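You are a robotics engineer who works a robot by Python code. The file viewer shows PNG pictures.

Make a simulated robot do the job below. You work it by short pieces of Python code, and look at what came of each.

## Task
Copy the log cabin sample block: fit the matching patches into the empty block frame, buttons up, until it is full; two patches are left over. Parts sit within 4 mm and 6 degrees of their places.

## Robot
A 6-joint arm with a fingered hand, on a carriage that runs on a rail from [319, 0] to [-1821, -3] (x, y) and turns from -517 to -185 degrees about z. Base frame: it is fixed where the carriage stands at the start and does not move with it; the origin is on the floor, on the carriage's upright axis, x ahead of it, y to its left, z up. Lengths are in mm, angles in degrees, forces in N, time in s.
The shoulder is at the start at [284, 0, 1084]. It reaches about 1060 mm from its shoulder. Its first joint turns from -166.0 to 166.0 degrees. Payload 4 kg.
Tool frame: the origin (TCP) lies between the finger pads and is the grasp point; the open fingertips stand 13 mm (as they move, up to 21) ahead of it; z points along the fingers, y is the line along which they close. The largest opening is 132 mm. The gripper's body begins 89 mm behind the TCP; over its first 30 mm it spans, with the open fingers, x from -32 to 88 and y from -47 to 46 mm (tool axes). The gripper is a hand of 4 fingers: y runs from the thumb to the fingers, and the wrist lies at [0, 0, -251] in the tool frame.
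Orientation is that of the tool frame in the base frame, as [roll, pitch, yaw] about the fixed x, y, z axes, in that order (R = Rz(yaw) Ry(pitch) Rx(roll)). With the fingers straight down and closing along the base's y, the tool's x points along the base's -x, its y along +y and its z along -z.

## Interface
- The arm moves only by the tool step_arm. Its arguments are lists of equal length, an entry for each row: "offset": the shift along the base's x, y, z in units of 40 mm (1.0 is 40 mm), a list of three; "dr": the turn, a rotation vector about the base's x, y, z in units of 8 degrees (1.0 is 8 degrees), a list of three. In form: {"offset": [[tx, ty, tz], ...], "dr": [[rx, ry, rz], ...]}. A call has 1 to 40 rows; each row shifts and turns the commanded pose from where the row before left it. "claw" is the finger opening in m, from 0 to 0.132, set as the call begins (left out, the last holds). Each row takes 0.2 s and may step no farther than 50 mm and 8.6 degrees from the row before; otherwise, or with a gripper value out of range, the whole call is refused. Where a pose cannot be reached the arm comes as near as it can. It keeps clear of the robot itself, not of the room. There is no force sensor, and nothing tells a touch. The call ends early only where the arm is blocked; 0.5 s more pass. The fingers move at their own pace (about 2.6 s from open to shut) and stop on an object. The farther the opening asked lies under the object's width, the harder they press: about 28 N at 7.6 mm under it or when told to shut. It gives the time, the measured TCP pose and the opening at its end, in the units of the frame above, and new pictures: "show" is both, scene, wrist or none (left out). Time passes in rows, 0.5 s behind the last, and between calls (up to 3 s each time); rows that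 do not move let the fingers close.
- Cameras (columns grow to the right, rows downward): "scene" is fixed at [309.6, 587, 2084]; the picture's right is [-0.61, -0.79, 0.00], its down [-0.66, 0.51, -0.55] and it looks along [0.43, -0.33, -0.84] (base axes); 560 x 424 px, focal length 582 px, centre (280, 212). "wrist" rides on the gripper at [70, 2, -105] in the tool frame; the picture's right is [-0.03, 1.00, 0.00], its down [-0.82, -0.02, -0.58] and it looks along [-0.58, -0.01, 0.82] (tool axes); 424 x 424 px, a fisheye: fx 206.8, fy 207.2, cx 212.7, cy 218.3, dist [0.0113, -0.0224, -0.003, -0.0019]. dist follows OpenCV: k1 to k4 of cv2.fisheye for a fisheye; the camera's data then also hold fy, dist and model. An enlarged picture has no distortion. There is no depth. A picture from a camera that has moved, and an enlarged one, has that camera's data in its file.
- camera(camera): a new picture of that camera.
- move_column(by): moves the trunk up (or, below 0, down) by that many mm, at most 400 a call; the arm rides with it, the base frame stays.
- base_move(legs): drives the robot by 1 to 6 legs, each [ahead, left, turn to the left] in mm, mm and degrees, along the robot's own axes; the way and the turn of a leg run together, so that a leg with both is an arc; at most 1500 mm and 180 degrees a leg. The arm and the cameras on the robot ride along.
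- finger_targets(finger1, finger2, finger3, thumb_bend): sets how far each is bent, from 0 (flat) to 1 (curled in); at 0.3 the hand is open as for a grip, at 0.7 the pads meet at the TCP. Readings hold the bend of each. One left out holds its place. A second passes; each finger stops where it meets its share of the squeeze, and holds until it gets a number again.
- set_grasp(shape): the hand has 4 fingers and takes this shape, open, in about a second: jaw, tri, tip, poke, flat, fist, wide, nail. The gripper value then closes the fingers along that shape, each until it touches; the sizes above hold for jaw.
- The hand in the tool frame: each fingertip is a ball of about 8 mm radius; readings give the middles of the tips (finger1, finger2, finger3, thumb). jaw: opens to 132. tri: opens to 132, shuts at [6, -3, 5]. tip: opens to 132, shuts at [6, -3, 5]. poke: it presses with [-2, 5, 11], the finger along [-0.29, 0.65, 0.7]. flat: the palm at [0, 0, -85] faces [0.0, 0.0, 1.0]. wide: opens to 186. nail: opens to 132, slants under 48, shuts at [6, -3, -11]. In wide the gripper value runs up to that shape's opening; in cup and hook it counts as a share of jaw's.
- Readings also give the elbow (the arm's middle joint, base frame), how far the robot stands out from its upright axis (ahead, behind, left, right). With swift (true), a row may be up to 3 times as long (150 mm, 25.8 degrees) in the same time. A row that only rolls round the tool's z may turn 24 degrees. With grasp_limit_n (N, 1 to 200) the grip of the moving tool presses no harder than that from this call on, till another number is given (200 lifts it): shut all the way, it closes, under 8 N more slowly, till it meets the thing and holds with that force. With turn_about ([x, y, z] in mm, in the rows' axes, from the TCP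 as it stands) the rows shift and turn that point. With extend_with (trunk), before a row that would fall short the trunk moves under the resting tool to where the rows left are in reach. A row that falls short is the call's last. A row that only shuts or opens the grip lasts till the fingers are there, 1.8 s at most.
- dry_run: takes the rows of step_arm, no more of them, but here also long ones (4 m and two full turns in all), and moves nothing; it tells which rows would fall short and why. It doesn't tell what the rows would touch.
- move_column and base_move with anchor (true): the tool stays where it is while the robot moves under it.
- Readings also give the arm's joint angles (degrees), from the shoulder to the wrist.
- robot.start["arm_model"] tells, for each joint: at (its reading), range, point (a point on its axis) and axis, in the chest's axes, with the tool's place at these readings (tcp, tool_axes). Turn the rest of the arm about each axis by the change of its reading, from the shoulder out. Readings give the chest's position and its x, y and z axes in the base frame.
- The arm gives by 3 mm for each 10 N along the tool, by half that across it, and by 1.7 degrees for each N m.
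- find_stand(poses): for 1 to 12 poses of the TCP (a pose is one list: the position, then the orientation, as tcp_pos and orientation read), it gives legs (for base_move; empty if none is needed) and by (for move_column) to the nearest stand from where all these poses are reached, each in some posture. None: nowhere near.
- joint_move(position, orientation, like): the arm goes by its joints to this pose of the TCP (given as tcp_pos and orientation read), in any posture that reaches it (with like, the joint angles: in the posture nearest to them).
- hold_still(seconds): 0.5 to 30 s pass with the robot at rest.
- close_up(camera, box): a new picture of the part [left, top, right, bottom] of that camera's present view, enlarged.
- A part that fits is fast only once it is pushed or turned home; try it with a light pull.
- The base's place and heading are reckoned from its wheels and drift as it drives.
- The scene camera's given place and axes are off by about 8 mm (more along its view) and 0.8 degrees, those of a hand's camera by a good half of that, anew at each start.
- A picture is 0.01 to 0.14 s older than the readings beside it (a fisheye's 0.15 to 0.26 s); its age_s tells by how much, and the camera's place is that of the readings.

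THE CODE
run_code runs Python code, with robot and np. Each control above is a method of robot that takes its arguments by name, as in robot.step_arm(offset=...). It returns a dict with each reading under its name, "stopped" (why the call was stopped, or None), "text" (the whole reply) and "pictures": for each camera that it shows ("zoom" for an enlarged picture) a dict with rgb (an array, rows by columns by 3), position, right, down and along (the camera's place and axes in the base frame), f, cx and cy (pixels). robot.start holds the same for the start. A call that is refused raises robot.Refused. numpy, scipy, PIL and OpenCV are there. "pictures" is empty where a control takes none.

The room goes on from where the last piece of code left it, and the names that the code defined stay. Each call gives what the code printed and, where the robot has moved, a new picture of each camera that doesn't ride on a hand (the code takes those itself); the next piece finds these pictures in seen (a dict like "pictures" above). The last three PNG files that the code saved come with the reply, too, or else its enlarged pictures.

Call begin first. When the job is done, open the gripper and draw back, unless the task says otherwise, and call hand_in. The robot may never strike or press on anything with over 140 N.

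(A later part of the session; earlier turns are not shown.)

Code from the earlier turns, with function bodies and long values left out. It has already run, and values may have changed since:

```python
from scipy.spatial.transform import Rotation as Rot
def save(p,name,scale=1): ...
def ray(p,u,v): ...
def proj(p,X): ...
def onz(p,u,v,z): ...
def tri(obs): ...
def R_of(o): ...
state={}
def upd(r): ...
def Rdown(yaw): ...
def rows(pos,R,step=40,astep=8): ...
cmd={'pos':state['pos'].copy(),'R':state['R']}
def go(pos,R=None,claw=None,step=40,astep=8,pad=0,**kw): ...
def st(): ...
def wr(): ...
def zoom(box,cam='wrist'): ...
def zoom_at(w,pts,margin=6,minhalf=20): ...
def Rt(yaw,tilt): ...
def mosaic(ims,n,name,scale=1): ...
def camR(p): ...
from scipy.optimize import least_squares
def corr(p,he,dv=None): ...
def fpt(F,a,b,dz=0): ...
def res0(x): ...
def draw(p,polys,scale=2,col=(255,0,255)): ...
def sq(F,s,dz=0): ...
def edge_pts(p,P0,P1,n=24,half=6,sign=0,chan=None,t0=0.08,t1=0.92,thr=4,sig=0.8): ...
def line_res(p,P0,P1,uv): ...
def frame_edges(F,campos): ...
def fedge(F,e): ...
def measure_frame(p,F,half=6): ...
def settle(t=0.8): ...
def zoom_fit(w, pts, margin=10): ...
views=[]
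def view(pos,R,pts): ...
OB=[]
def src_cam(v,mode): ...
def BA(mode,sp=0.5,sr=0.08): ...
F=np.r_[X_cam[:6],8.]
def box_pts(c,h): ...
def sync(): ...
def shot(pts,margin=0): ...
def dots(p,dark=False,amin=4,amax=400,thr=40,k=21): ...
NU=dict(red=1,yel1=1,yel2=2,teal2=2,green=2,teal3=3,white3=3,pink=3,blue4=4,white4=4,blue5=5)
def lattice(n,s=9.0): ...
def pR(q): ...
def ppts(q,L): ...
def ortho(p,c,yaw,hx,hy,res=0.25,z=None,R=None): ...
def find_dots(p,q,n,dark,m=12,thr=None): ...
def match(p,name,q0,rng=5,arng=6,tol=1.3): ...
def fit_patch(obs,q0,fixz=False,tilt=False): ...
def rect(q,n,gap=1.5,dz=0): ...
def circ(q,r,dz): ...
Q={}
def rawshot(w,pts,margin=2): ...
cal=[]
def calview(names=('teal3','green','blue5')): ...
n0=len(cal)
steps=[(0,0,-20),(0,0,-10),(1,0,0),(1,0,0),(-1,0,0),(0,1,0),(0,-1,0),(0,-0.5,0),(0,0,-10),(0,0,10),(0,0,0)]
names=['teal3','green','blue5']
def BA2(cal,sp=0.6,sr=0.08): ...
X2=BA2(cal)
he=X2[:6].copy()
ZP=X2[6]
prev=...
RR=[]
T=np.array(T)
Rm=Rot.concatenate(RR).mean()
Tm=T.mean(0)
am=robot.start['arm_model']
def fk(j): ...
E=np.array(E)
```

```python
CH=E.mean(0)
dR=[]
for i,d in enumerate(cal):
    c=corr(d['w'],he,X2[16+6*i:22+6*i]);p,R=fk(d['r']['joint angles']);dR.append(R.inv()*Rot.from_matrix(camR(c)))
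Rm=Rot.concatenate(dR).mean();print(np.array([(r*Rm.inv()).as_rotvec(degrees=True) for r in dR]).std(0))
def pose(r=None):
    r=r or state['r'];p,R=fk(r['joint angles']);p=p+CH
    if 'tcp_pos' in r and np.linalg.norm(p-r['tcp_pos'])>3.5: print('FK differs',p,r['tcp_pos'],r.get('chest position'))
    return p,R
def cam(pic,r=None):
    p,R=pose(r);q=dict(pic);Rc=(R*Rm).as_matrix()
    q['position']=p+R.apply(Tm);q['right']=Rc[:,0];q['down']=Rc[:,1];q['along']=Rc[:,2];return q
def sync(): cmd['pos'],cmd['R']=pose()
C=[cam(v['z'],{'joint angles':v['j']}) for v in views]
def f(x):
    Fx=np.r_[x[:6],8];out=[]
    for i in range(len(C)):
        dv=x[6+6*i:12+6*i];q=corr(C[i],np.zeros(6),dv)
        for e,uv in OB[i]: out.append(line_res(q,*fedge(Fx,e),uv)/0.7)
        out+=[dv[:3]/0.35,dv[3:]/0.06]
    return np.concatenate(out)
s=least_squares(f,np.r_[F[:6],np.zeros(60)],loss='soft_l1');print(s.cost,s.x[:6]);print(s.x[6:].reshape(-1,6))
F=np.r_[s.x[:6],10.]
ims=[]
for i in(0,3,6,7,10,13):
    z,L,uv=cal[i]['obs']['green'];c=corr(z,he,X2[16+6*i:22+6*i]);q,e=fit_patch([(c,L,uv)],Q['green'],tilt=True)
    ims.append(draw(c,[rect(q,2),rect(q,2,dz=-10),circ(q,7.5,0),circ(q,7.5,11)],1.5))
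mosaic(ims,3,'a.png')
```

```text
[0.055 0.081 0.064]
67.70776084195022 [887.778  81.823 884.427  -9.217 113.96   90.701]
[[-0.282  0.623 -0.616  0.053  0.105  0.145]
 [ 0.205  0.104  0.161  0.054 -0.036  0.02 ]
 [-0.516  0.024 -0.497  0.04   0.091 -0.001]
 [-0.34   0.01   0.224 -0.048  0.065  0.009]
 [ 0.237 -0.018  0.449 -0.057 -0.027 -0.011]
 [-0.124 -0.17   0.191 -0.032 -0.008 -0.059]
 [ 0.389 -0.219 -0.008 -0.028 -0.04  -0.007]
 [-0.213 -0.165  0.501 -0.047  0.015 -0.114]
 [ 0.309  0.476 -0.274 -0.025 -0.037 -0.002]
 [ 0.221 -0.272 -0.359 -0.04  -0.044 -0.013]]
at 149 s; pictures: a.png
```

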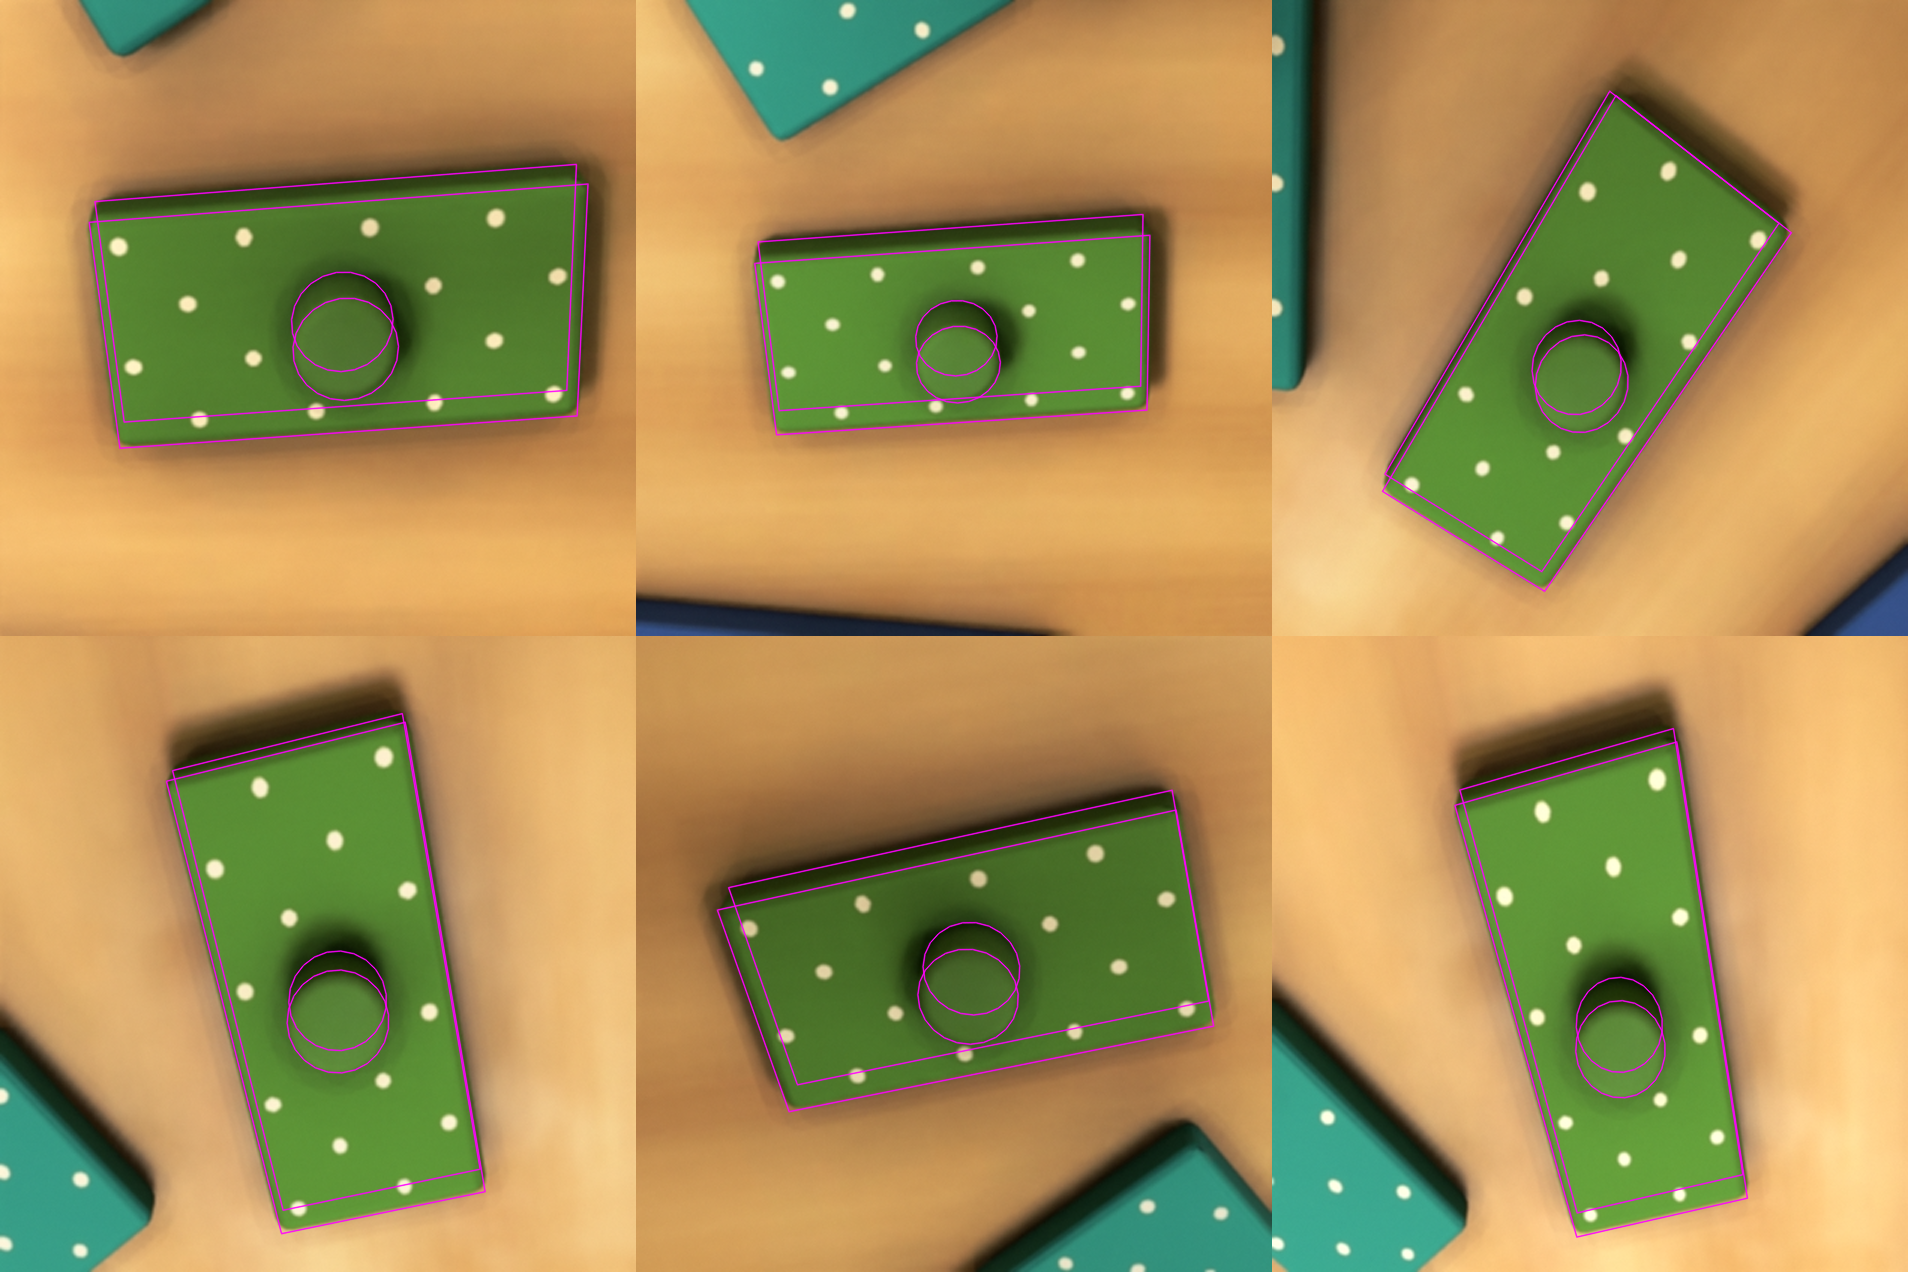

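```python
PIN=np.array([18,0,5.])
def goP(P,R,**kw):
    """bring the pinch point to P"""
    sync();r=go(np.array(P,float)-R.apply(PIN),R,**kw)
    p,Rn=pose();e=np.linalg.norm(p+Rn.apply(PIN)-P);a=(Rn*R.inv()).magnitude()*57.3
    if e>3 or a>1.5: print('SHORT',e,a,r['text'][:300])
    return r
def pinch():
    p,R=pose();return p+R.apply(PIN)
def hyaw():
    x=-pose()[1].apply([1,0,0]);return np.degrees(np.arctan2(x[1],x[0]))
def W(): return cam(wr())
def Zs(w,pts,margin=2,minhalf=36): return cam(zoom_at(w,pts,margin,minhalf))
def Zs_multi(w,q,n,gap=-8):
    """one or two enlarged pictures that cover a patch"""
    if n<=2: return [Zs(w,rect(q,n,gap))]
    a=18*n+5;b=22
    return [Zs(w,ppts(q,np.array([[0,-b,0],[s*a,-b,0],[s*a,b,0],[0,b,0]])),margin=4) for s in(-1,1)]
def measure(name,q0,rng=4,arng=3,tilt=False,fixz=False,w=None):
    w=w or W();n=NU[name];zs=Zs_multi(w,q0,n);obs=[]
    for z in zs:
        m=match(z,name,q0,rng,arng)
        if m is not None and len(m[0])>=3: obs.append((z,*m))
    if not obs: print('no match',name);return None,zs,[]
    q,e=fit_patch(obs,q0,fixz=fixz,tilt=tilt)
    print(name,q,'rms %.2f'%e,[len(o[1]) for o in obs]);return q,zs,obs
def tipcirc(p,rad=8):
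    tp,R=pose();out=[]
    for t in state['r']['fingertips']:
        c=tp+R.apply(t);d=c-p['position'];d/=np.linalg.norm(d);u=np.cross(d,[0,0,1]);u/=np.linalg.norm(u);v=np.cross(d,u)
        a=np.linspace(0,2*np.pi,30)[:,None];out.append(c+rad*(np.cos(a)*u+np.sin(a)*v))
    return out
r=upd(robot.finger_targets(finger1=0.61,thumb_bend=0.61,finger2=0.0,finger3=0.0))
q=Q['blue5'];goP([q[0],q[1],ZP+70],Rdown(q[3]-90));settle();print(pinch(),hyaw(),state['r']['fingertips'],state['r']['bend'])
q,zs,obs=measure('blue5',q);Q['blue5']=q
goP([q[0],q[1],ZP+28],Rdown(q[3]-90),step=20);settle();print(pinch(),hyaw())
q,zs,obs=measure('blue5',q)
w=W();z=Zs(w,box_pts(pinch(),30))
mosaic([draw(z,tipcirc(z)+[rect(q,5)],1.6),draw(w,[rect(q,5)],1.6)]+[draw(k,[rect(q,5)],1.6) for k in zs],2,'a.png')
```

```text
[ 939.812 -224.769  942.284] -7.26949257361257 [[17.8, 23.3, 6.2], [-18.3, 102.3, -11.9], [-17.9, -103.1, -12.6], [17.8, -19.5, 3.8]] [0.61, 0.0, 0.0, 0.61]
blue5 [ 939.853 -225.897  872.377   82.874] rms 0.29 [19, 19]
[ 939.372 -226.784  900.904] -7.375658502939093
blue5 [ 939.217 -226.579  873.232   82.769] rms 0.26 [15, 14]
at 154 s; pictures: scene, a.png
```

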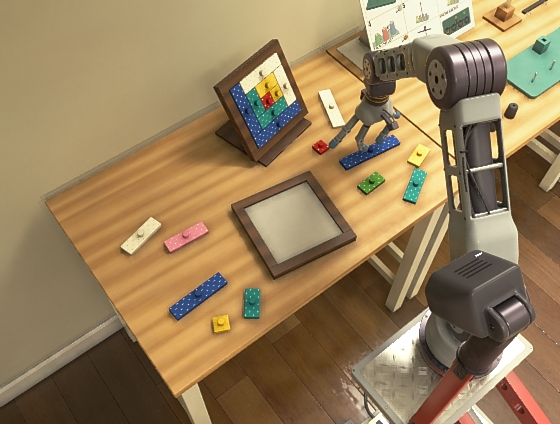

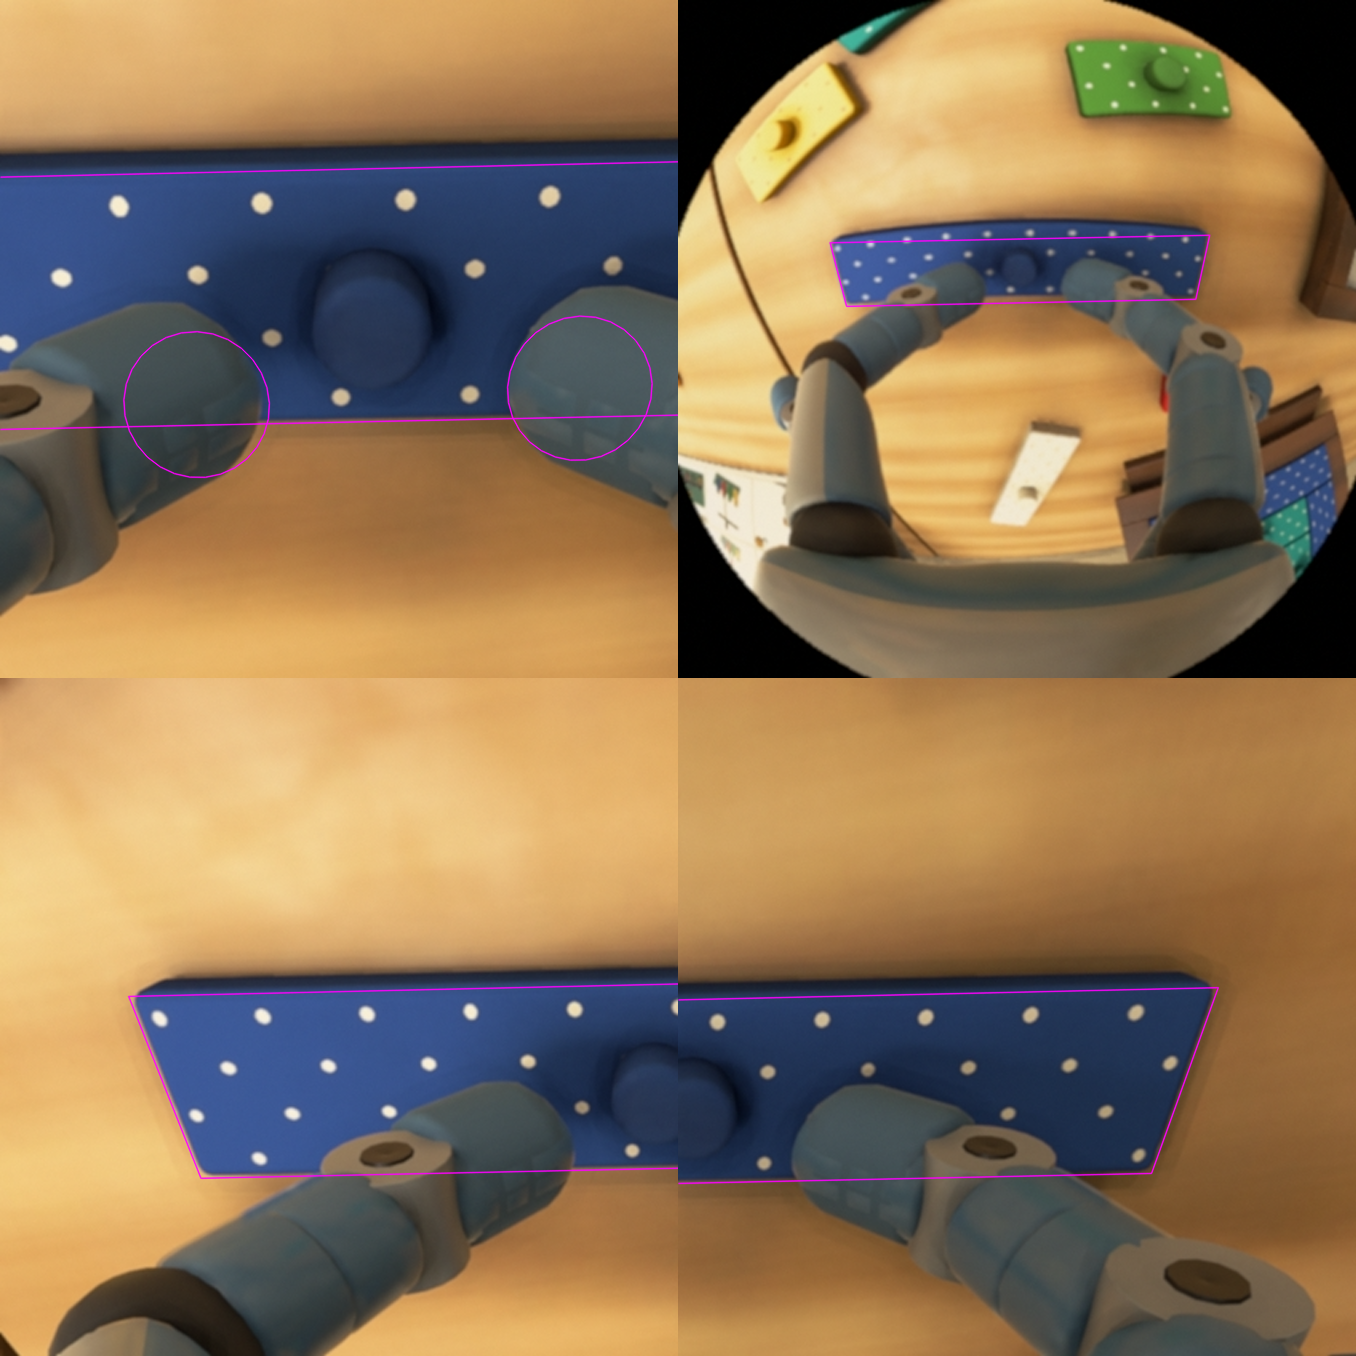

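```python
print(state['r']['fingertips'],state['r']['bend'])
def rel(q):
    """patch centre in the tool frame and its yaw against the tool's y"""
    p,R=pose();return R.inv().apply(q[:3]-p)
def nudge(d,dyaw=0,step=10,about=None):
    """relative move of the pinch point"""
    p,R=pose();cmd['pos'],cmd['R']=p,R
    R2=Rot.from_euler('z',dyaw,degrees=True)*R
    a=PIN if about is None else about
    return go(p+R.apply(a)+np.array(d,float)-R2.apply(a),R2,step=step)
P=pinch();nudge([q[0]-P[0],q[1]-P[1],q[2]+14-P[2]],step=6);settle()
for k in range(8):
    q,zs,obs=measure('blue5',q,rng=3,arng=1)
    t=state['r']['fingertips'];print('   rel',rel(q),'pinch z',pinch()[2].round(2),t[0],t[3])
    if k==3: z4=Zs(W(),box_pts(pinch(),25))
    if k<7: nudge([0,0,-1]);settle(0.6)
z=Zs(W(),box_pts(pinch(),25))
mosaic([draw(z4,[],1.6),draw(z,tipcirc(z),1.6)],2,'a.png')
```

```text
[[17.8, 23.3, 6.2], [-17.3, 102.6, -11.4], [-17.9, -103.1, -12.6], [17.8, -19.5, 3.8]] [0.61, 0.0, 0.0, 0.61]
blue5 [ 939.546 -226.048  872.739   82.676] rms 0.40 [15, 13]
   rel [18.948  0.669 20.458] pinch z 888.2 [17.8, 23.3, 6.2] [17.8, -19.5, 3.8]
blue5 [ 939.671 -226.106  872.735   82.687] rms 0.33 [13, 13]
   rel [18.501  0.544 18.945] pinch z 886.68 [17.8, 23.3, 6.2] [17.8, -19.5, 3.8]
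blue5 [ 939.784 -226.171  872.716   82.686] rms 0.26 [13, 12]
   rel [18.477  0.526 17.947] pinch z 885.66 [17.8, 23.3, 6.2] [17.8, -19.5, 3.8]
blue5 [ 939.485 -226.048  873.218   82.778] rms 0.25 [12, 12]
   rel [18.465  0.558 15.931] pinch z 884.15 [17.8, 23.3, 6.2] [17.8, -19.5, 3.8]
blue5 [ 939.549 -226.068  873.193   82.779] rms 0.24 [12, 12]
   rel [18.492  0.576 14.94 ] pinch z 883.13 [17.8, 23.3, 6.2] [17.8, -19.5, 3.8]
blue5 [ 939.662 -226.117  873.192   82.777] rms 0.25 [12, 12]
   rel [18.465  0.571 13.924] pinch z 882.12 [17.8, 23.3, 6.2] [17.8, -19.5, 3.8]
blue5 [ 939.278 -225.985  872.777   82.793] rms 0.27 [12, 13]
   rel [18.508  0.553 13.354] pinch z 881.13 [18.3, 23.0, 4.9] [17.8, -19.5, 3.8]
blue5 [ 939.81  -225.938  873.232   82.817] rms 0.25 [12, 12]
   rel [18.493  0.495 13.389] pinch z 881.62 [18.3, 23.0, 4.9] [17.8, -19.5, 3.8]
at 164 s; pictures: scene, a.png
```

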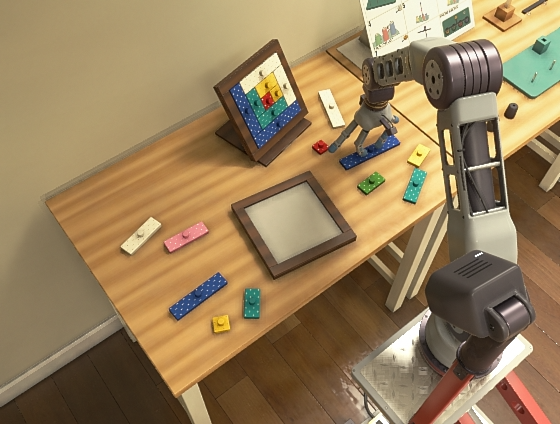

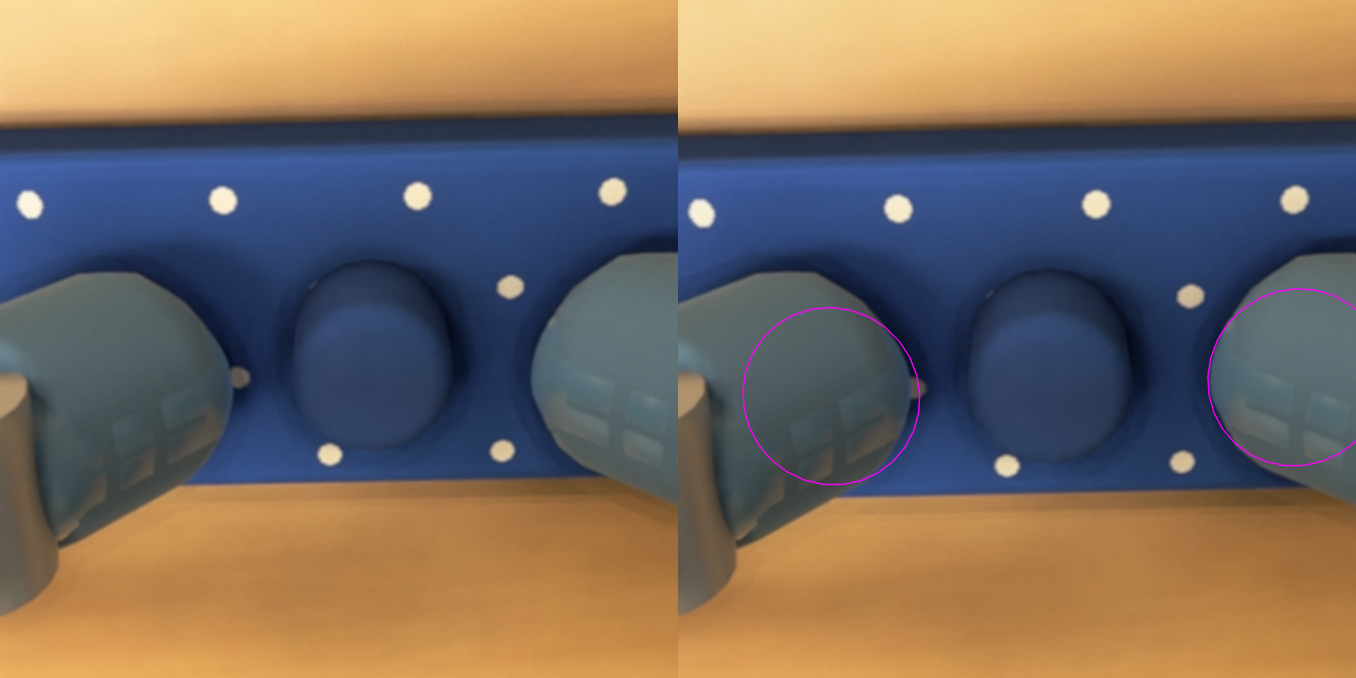

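```python
def tool2w(d): return pose()[1].apply(d)
nudge(tool2w([0.5,0,0])+[0,0,2.0]);settle(0.6)
q,zs,obs=measure('blue5',q,rng=3,arng=1);print(rel(q))
r=upd(robot.step_arm(offset=[[0,0,0]],dr=[[0,0,0]],grasp_limit_n=12));print(r['shape'],r['bend'])
r=upd(robot.finger_targets(finger1=0.69,thumb_bend=0.69));r=settle(1.0);print(r['width'],r['fingertips'],r['bend'])
q,zs,obs=measure('blue5',q,rng=3,arng=2,tilt=True);print(rel(q))
z4=Zs(W(),box_pts(pinch(),25))
nudge([0,0,8],step=4);r=settle(0.8);print(r['width'],r['fingertips'],r['bend'])
q2=q.copy();q2[2]+=8
q,zs,obs=measure('blue5',q2,rng=4,arng=2,tilt=True);print(rel(q))
w=W();z=Zs(w,box_pts(pinch(),25))
mosaic([draw(z4,[],1.6),draw(z,tipcirc(z),1.6),draw(w,[],1.6)],3,'a.png')
```

```text
blue5 [ 939.654 -226.241  873.192   82.677] rms 0.25 [12, 12]
[17.527  0.153 13.95 ]
fingers [0.61, 0.0, 0.0, 0.61]
12.3 [[18.0, 15.8, 8.3], [-18.1, 102.9, -13.3], [-17.4, -105.6, -15.5], [17.7, -11.2, 5.4]] [0.64, 0.0, 0.0, 0.68]
blue5 [ 939.977 -225.206  873.192   83.116    0.356   -0.137] rms 0.25 [13, 13]
[17.032  1.859 15.491]
6.3 [[18.3, 14.6, 8.2], [-18.1, 102.9, -13.3], [-17.4, -105.6, -15.5], [19.2, -7.2, 4.1]] [0.65, 0.0, 0.0, 0.69]
blue5 [ 941.327 -226.75   872.71    83.894    0.462   -0.146] rms 0.43 [14, 13]
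[15.681  0.852 22.536]
at 170 s; pictures: scene
```

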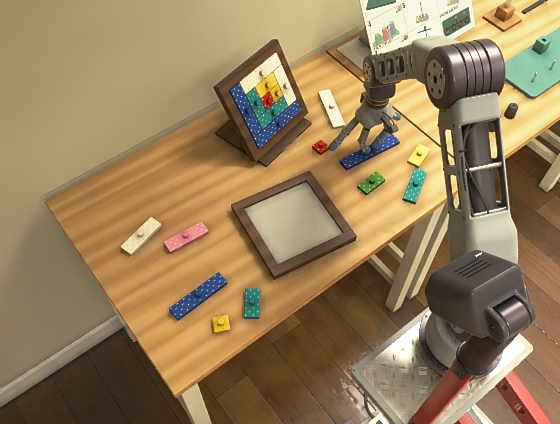

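```python
mosaic([draw(z4,[],1.6),draw(z,tipcirc(z),1.6),draw(w,[],1.6)],3,'m1.png')
print(state['r']['text'])
```

```text
t: 169.6
tcp_pos: [956.6, -231.4, 894.5]
orientation: [179.9, 0.0, 172.7]
width: 6.3
shape: fingers
bend: [0.65, 0.0, 0.0, 0.69]
fingertips: [[18.3, 14.6, 8.2], [-18.1, 102.9, -13.3], [-17.4, -105.6, -15.5], [19.2, -7.2, 4.1]]
joint angles: [23.4, 38.3, 0.0, 98.3, 0.2, 43.4, -106.1]
elbow: [695.6, -115.0, 1393.6]
trunk travel left (down, up): [-400.0, 228.0]
robot x, y, heading: [135.1, 0.8, -0.0]
stands out: [879.0, 2190.0, 248.0, 350.0]
chest position: [424.0, 0.1, 1083.9]
chest axes: [[1.0, 0.0, 0.0], [0.0, 1.0, 0.0], [0.0, 0.0, 1.0]]
at 170 s; pictures: none, as the robot has not moved
```

View /workdir/runs/start0/m1.png

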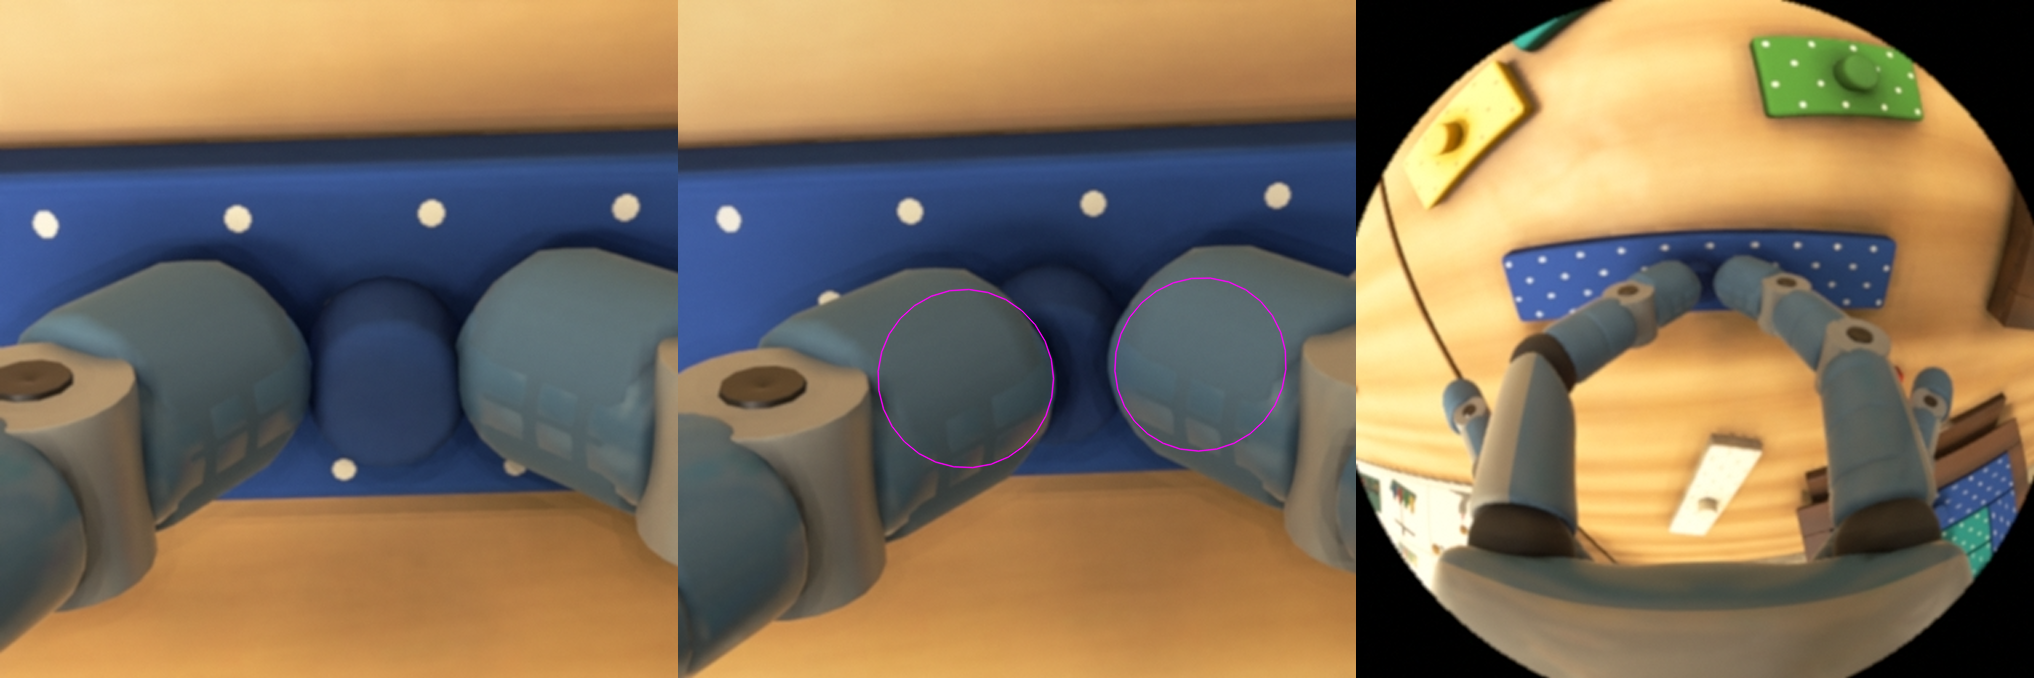

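```python
ctr=[0]
def show(ims,n,scale=1):
    ctr[0]+=1;mosaic(ims,n,'p%03d.png'%ctr[0],scale)
def claw(c,t=0.8,**kw):
    upd(robot.step_arm(offset=[[0,0,0]],dr=[[0,0,0]],claw=c,**kw));r=settle(t)
    print('claw',c,'w',r['width'],r['fingertips'],r['bend']);return r
upd(robot.finger_targets(finger1=0.6,thumb_bend=0.6))
nudge([0,0,25]);upd(robot.set_grasp(shape='tip'));claw(0.027,1.5)
q=np.array([*q[:2],ZP,q[3]])
def align(name,q,zrel,xrel=18.0,yrel=0.0,yawoff=None,step=6,rng=3,arng=2):
    p,R=pose();d=R.apply(rel(q)-np.array([xrel,yrel,zrel]))
    dy=0 if yawoff is None else (q[3]-yawoff-hyaw()+90)%180-90
    nudge(d,dy,step=step);settle(0.6)
    q,zs,obs=measure(name,q,rng=rng,arng=arng);print('   rel',rel(q),'hyaw %.2f'%hyaw());return q
q,zs,obs=measure('blue5',q);print(rel(q))
q=align('blue5',q,18,yawoff=90)
q=align('blue5',q,14.2)
z0=Zs(W(),box_pts(pinch(),25))
claw(0.0,1.0,grasp_limit_n=6)
q,zs,obs=measure('blue5',q,rng=3,arng=2,tilt=True);print(rel(q))
z4=Zs(W(),box_pts(pinch(),25))
show([z0,z4],2,1.6)
```

```text
claw 0.027 w 26.9 [[19.0, 21.1, 4.2], [-17.9, 21.0, 4.6], [-18.4, -20.5, 5.1], [18.4, -22.2, 5.6]] [0.62, 0.62, 0.62, 0.62]
blue5 [ 940.598 -226.621  872.173   83.934] rms 0.53 [16, 17]
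[15.619  0.967 47.489]
blue5 [ 941.269 -226.49   873.205   83.891] rms 0.37 [13, 12]
   rel [17.102 -1.206 17.483] hyaw -5.85
blue5 [ 941.491 -226.096  872.649   83.901] rms 0.48 [13, 13]
   rel [18.328  0.723 14.446] hyaw -5.85
claw 0.0 w 7.0 [[17.8, 13.1, 5.1], [-18.4, 6.8, 4.4], [-18.1, -3.9, 5.0], [19.6, -13.2, 4.7]] [0.67, 0.71, 0.71, 0.66]
blue5 [ 941.805 -226.726  873.025   84.068    0.468   -0.323] rms 0.35 [14, 12]
[17.951  0.161 14.069]
at 183 s; pictures: scene, p001.png
```

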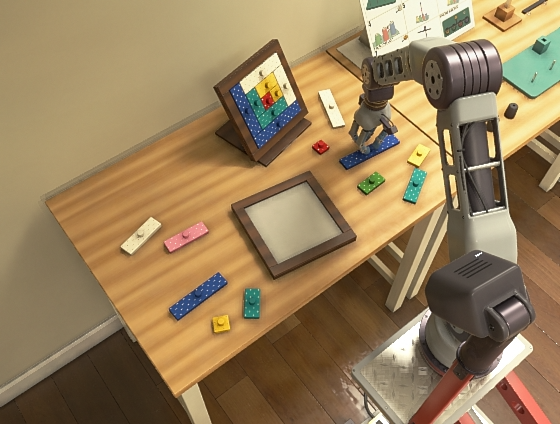

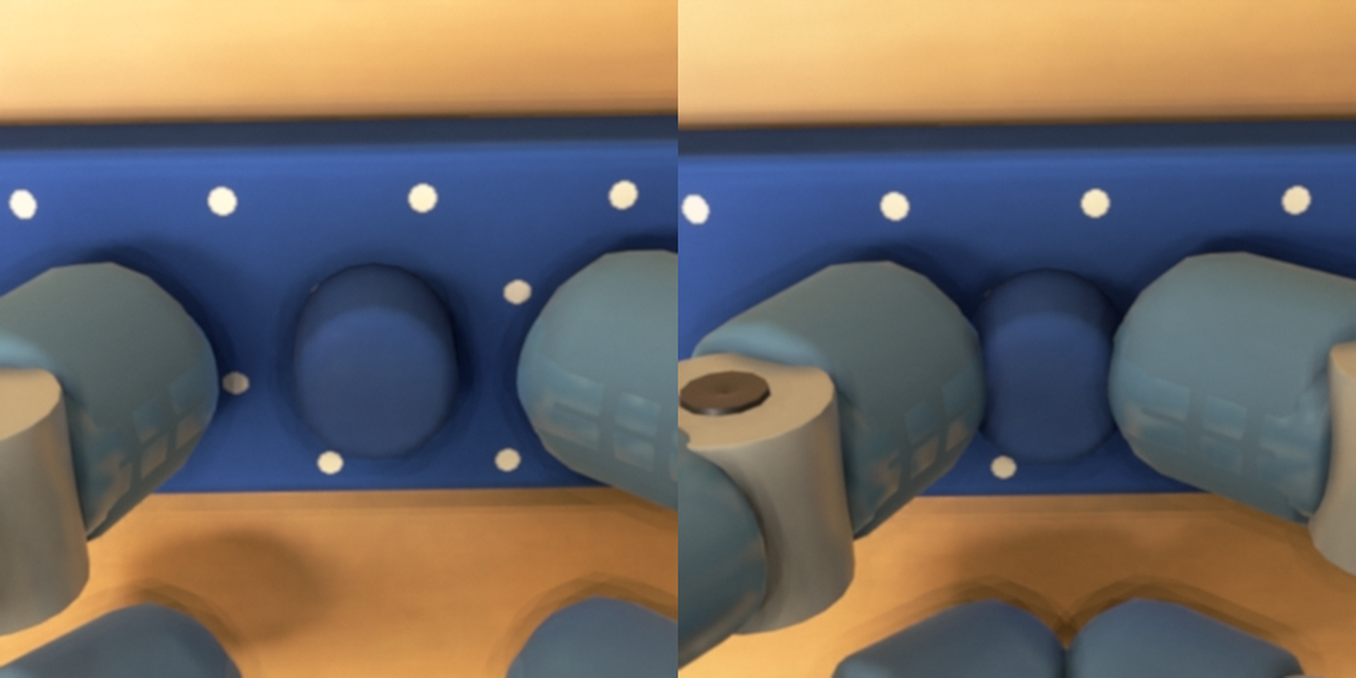

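```python
nudge([0,0,8],step=4);r=settle(0.8);print(r['width'],r['fingertips'],r['bend'])
q2=q.copy();q2[2]+=8
q,zs,obs=measure('blue5',q2,rng=4,arng=2,tilt=True);print(rel(q))
settle(3)
q,zs,obs=measure('blue5',q,rng=4,arng=2,tilt=True);print(rel(q))
w=W();z=Zs(w,box_pts(pinch(),25))
show([z,w],2,1.6)
```

```text
7.0 [[17.8, 13.1, 5.1], [-18.4, 6.8, 4.4], [-18.1, -3.9, 5.0], [19.6, -13.2, 4.7]] [0.67, 0.71, 0.71, 0.66]
blue5 [ 940.733 -227.284  880.663   83.981    0.595   -0.626] rms 0.34 [14, 12]
[17.954  0.206 14.099]
blue5 [ 941.125 -226.392  880.66    84.076    0.617   -0.632] rms 0.33 [14, 12]
[17.959  0.193 14.102]
at 187 s; pictures: scene, p002.png
```

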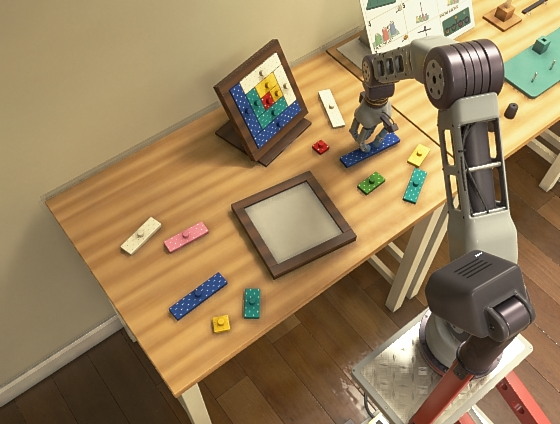

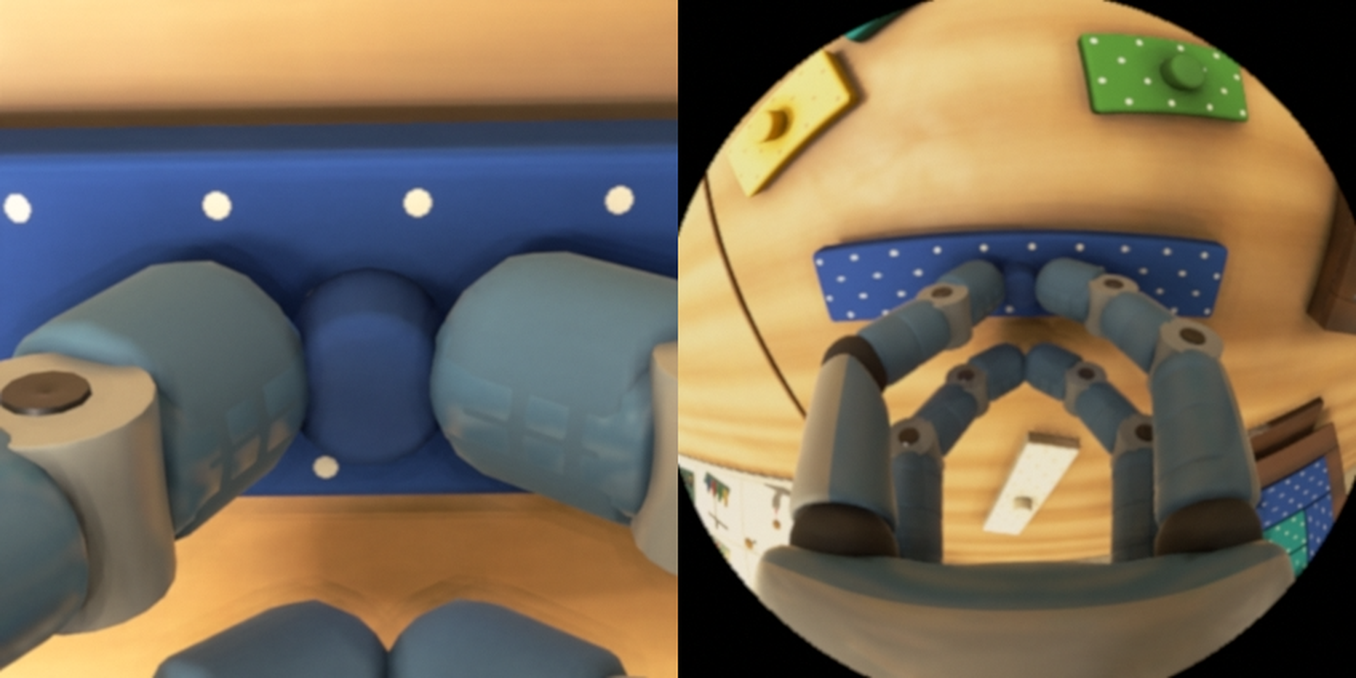

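```python
upd(robot.finger_targets(finger2=0.0,finger3=0.0));r=settle(2.5);print(r['width'],r['fingertips'],r['bend'])
q,zs,obs=measure('blue5',q,rng=4,arng=2,tilt=True);print(rel(q))
settle(3)
q,zs,obs=measure('blue5',q,rng=4,arng=2,tilt=True);print(rel(q))
w=W();z=Zs(w,box_pts(pinch(),25))
show([z,w],2,1.6)
```

```text
10.5 [[17.8, 13.1, 5.1], [-18.0, 24.8, 9.4], [-17.6, -21.8, 8.8], [19.6, -13.2, 4.7]] [0.67, 0.59, 0.6, 0.66]
blue5 [ 940.765 -227.119  880.752   83.97     0.606    0.124] rms 0.37 [14, 12]
[17.94   0.374 14.011]
blue5 [ 941.163 -226.24   880.754   84.063    0.626    0.131] rms 0.37 [14, 12]
[17.936  0.349 14.009]
at 194 s; pictures: scene, p003.png
```

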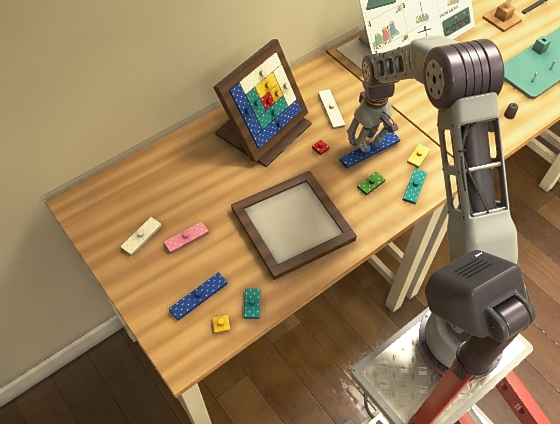

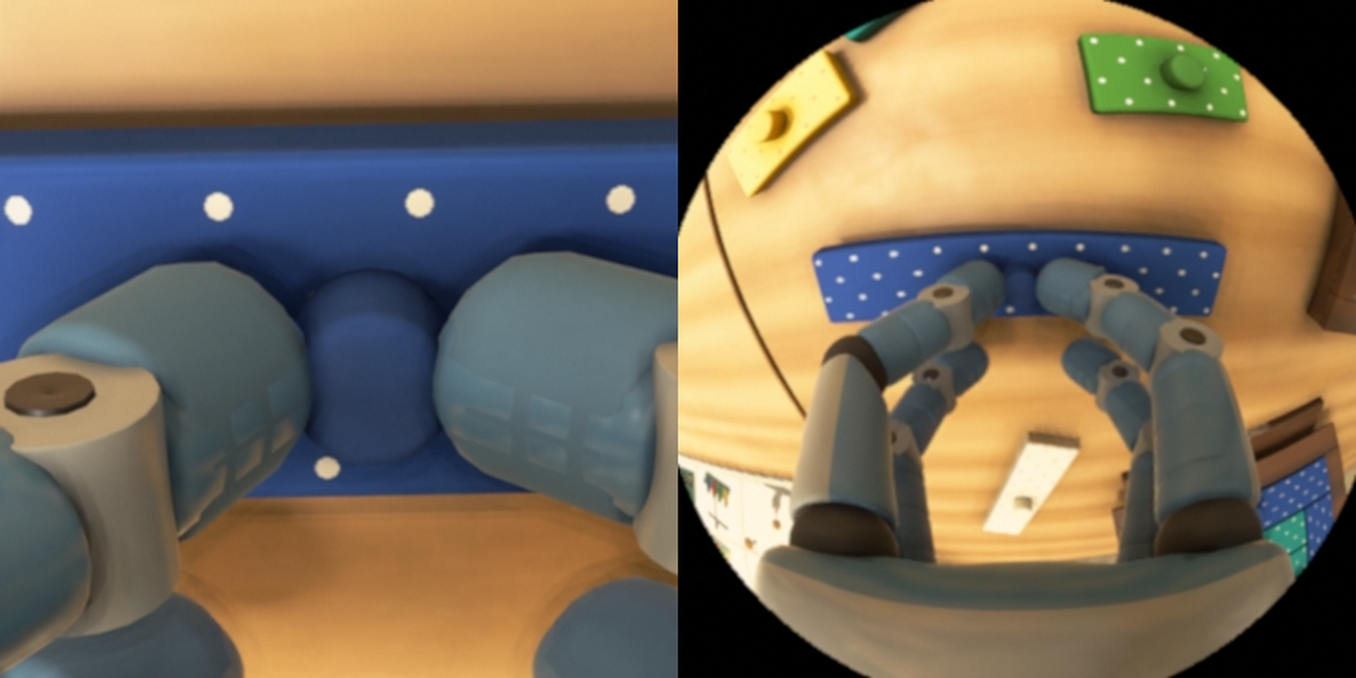

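```python
nudge([0,0,10],step=5);settle(0.5);q[2]+=10
for b in(0.45,0.3,0.15,0.0):
    r=upd(robot.finger_targets(finger2=b,finger3=b));print(b,r['t'],r['fingertips'],r['bend']);r=settle(1.5);print('   ',r['fingertips'],r['bend'])
q,zs,obs=measure('blue5',q,rng=4,arng=2,tilt=True);print(rel(q))
show([W()],1,1.6)
```

```text
0.45 196.0 [[17.8, 13.1, 5.1], [-17.5, 27.6, 7.3], [-17.9, -25.5, 7.2], [19.6, -13.2, 4.7]] [0.67, 0.57, 0.59, 0.66]
    [[17.8, 13.1, 5.1], [-17.5, 29.6, 7.8], [-17.4, -25.5, 6.5], [19.6, -13.2, 4.7]] [0.67, 0.56, 0.59, 0.66]
0.3 198.7 [[17.8, 13.1, 5.1], [-18.2, 43.3, 7.5], [-17.6, -38.0, 8.3], [19.6, -13.2, 4.7]] [0.67, 0.48, 0.51, 0.66]
    [[17.8, 13.1, 5.1], [-18.2, 43.3, 7.5], [-18.0, -39.5, 8.0], [19.6, -13.2, 4.7]] [0.67, 0.48, 0.51, 0.66]
0.15 201.2 [[17.8, 13.1, 5.1], [-18.2, 55.1, 8.0], [-17.9, -51.2, 7.9], [19.6, -13.2, 4.7]] [0.67, 0.41, 0.44, 0.66]
    [[17.8, 13.1, 5.1], [-17.4, 56.7, 6.8], [-17.4, -52.4, 6.9], [19.6, -13.2, 4.7]] [0.67, 0.4, 0.43, 0.66]
0.0 203.8 [[17.8, 13.1, 5.1], [-17.6, 71.5, 5.5], [-18.0, -65.6, 5.0], [19.6, -13.2, 4.7]] [0.67, 0.32, 0.35, 0.66]
    [[17.8, 13.1, 5.1], [-17.3, 71.5, 4.9], [-18.4, -67.0, 4.5], [19.6, -13.2, 4.7]] [0.67, 0.31, 0.34, 0.66]
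blue5 [ 941.514 -227.393  890.412   83.965    0.557    0.391] rms 0.37 [14, 12]
[17.933  0.407 13.999]
at 205 s; pictures: scene, p004.png
```

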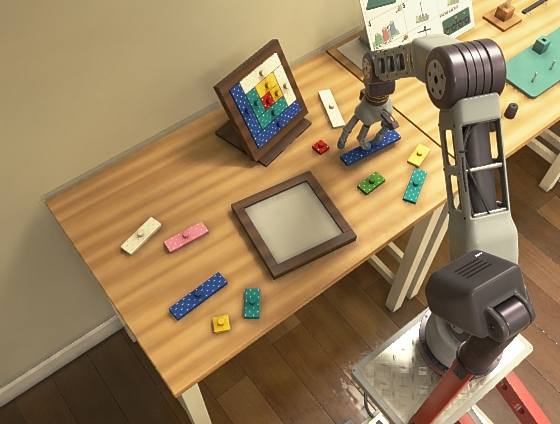

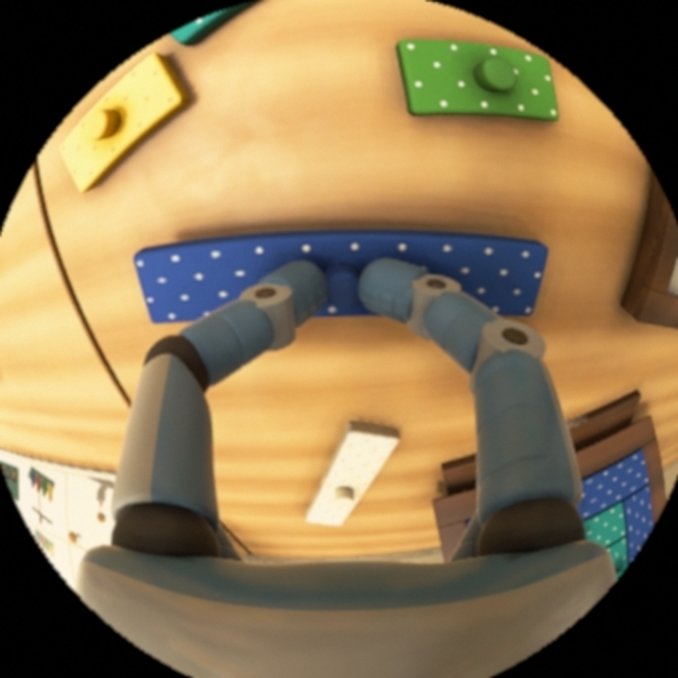

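```python
def idle_away(zmax=-9):
    for k in range(16):
        r=upd(robot.finger_targets(finger2=0.0,finger3=0.0));t=r['fingertips']
        if max(t[1][2],t[2][2])<zmax: break
    r=settle(0.8);print('idle',k+1,r['fingertips'],r['bend'])
idle_away()
q,zs,obs=measure('blue5',q,rng=4,arng=2,tilt=True);print(rel(q))
held={}
def remember(q):
    p,R=pose();held['t']=R.inv().apply(q[:3]-p);held['R']=R.inv()*pR(q)
def predicted():
    p,R=pose();Rp=R*held['R'];x=Rp.apply([1,0,0]);yaw=np.degrees(np.arctan2(x[1],x[0]))
    rv=(Rot.from_euler('z',yaw,degrees=True).inv()*Rp).as_rotvec(degrees=True)
    return np.r_[p+R.apply(held['t']),yaw,rv[:2]]
remember(q)
P=pinch();goP([P[0],P[1],935],pose()[1],step=12)
T=fpt(F,-72,0);goP([T[0],T[1],935],Rdown(F[3]),step=20);
goP([T[0],T[1],F[2]+9+10+8],Rdown(F[3]),step=10);settle()
w=W();q,zs,obs=measure('blue5',predicted(),rng=4,arng=3,tilt=True,w=w);print(rel(q));remember(q)
def fpoly(F): 
    out=[]
    for s_,dz in((F[4],0),(F[5],0)):
        S=sq(F,s_,dz);out.append(np.concatenate([S[k]+np.linspace(0,1,20)[:,None]*(S[(k+1)%4]-S[k]) for k in range(4)]))
    return out
show([draw(w,fpoly(F),1.6)]+[draw(z,[sq(F,F[5]),rect(q,5)],1.6) for z in zs],3)
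```

```text
idle 5 [[17.8, 13.1, 5.1], [-18.3, 103.3, -13.0], [-17.6, -102.9, -13.0], [18.6, -13.0, 5.1]] [0.67, 0.0, 0.0, 0.67]
blue5 [ 941.441 -227.579  890.761   84.062    1.062    2.126] rms 0.24 [13, 12]
[17.988  0.216 13.65 ]
blue5 [816.953  93.713 904.168  80.432   0.891   2.232] rms 0.24 [13, 12]
[17.833  0.245 13.643]
at 218 s; pictures: scene
```

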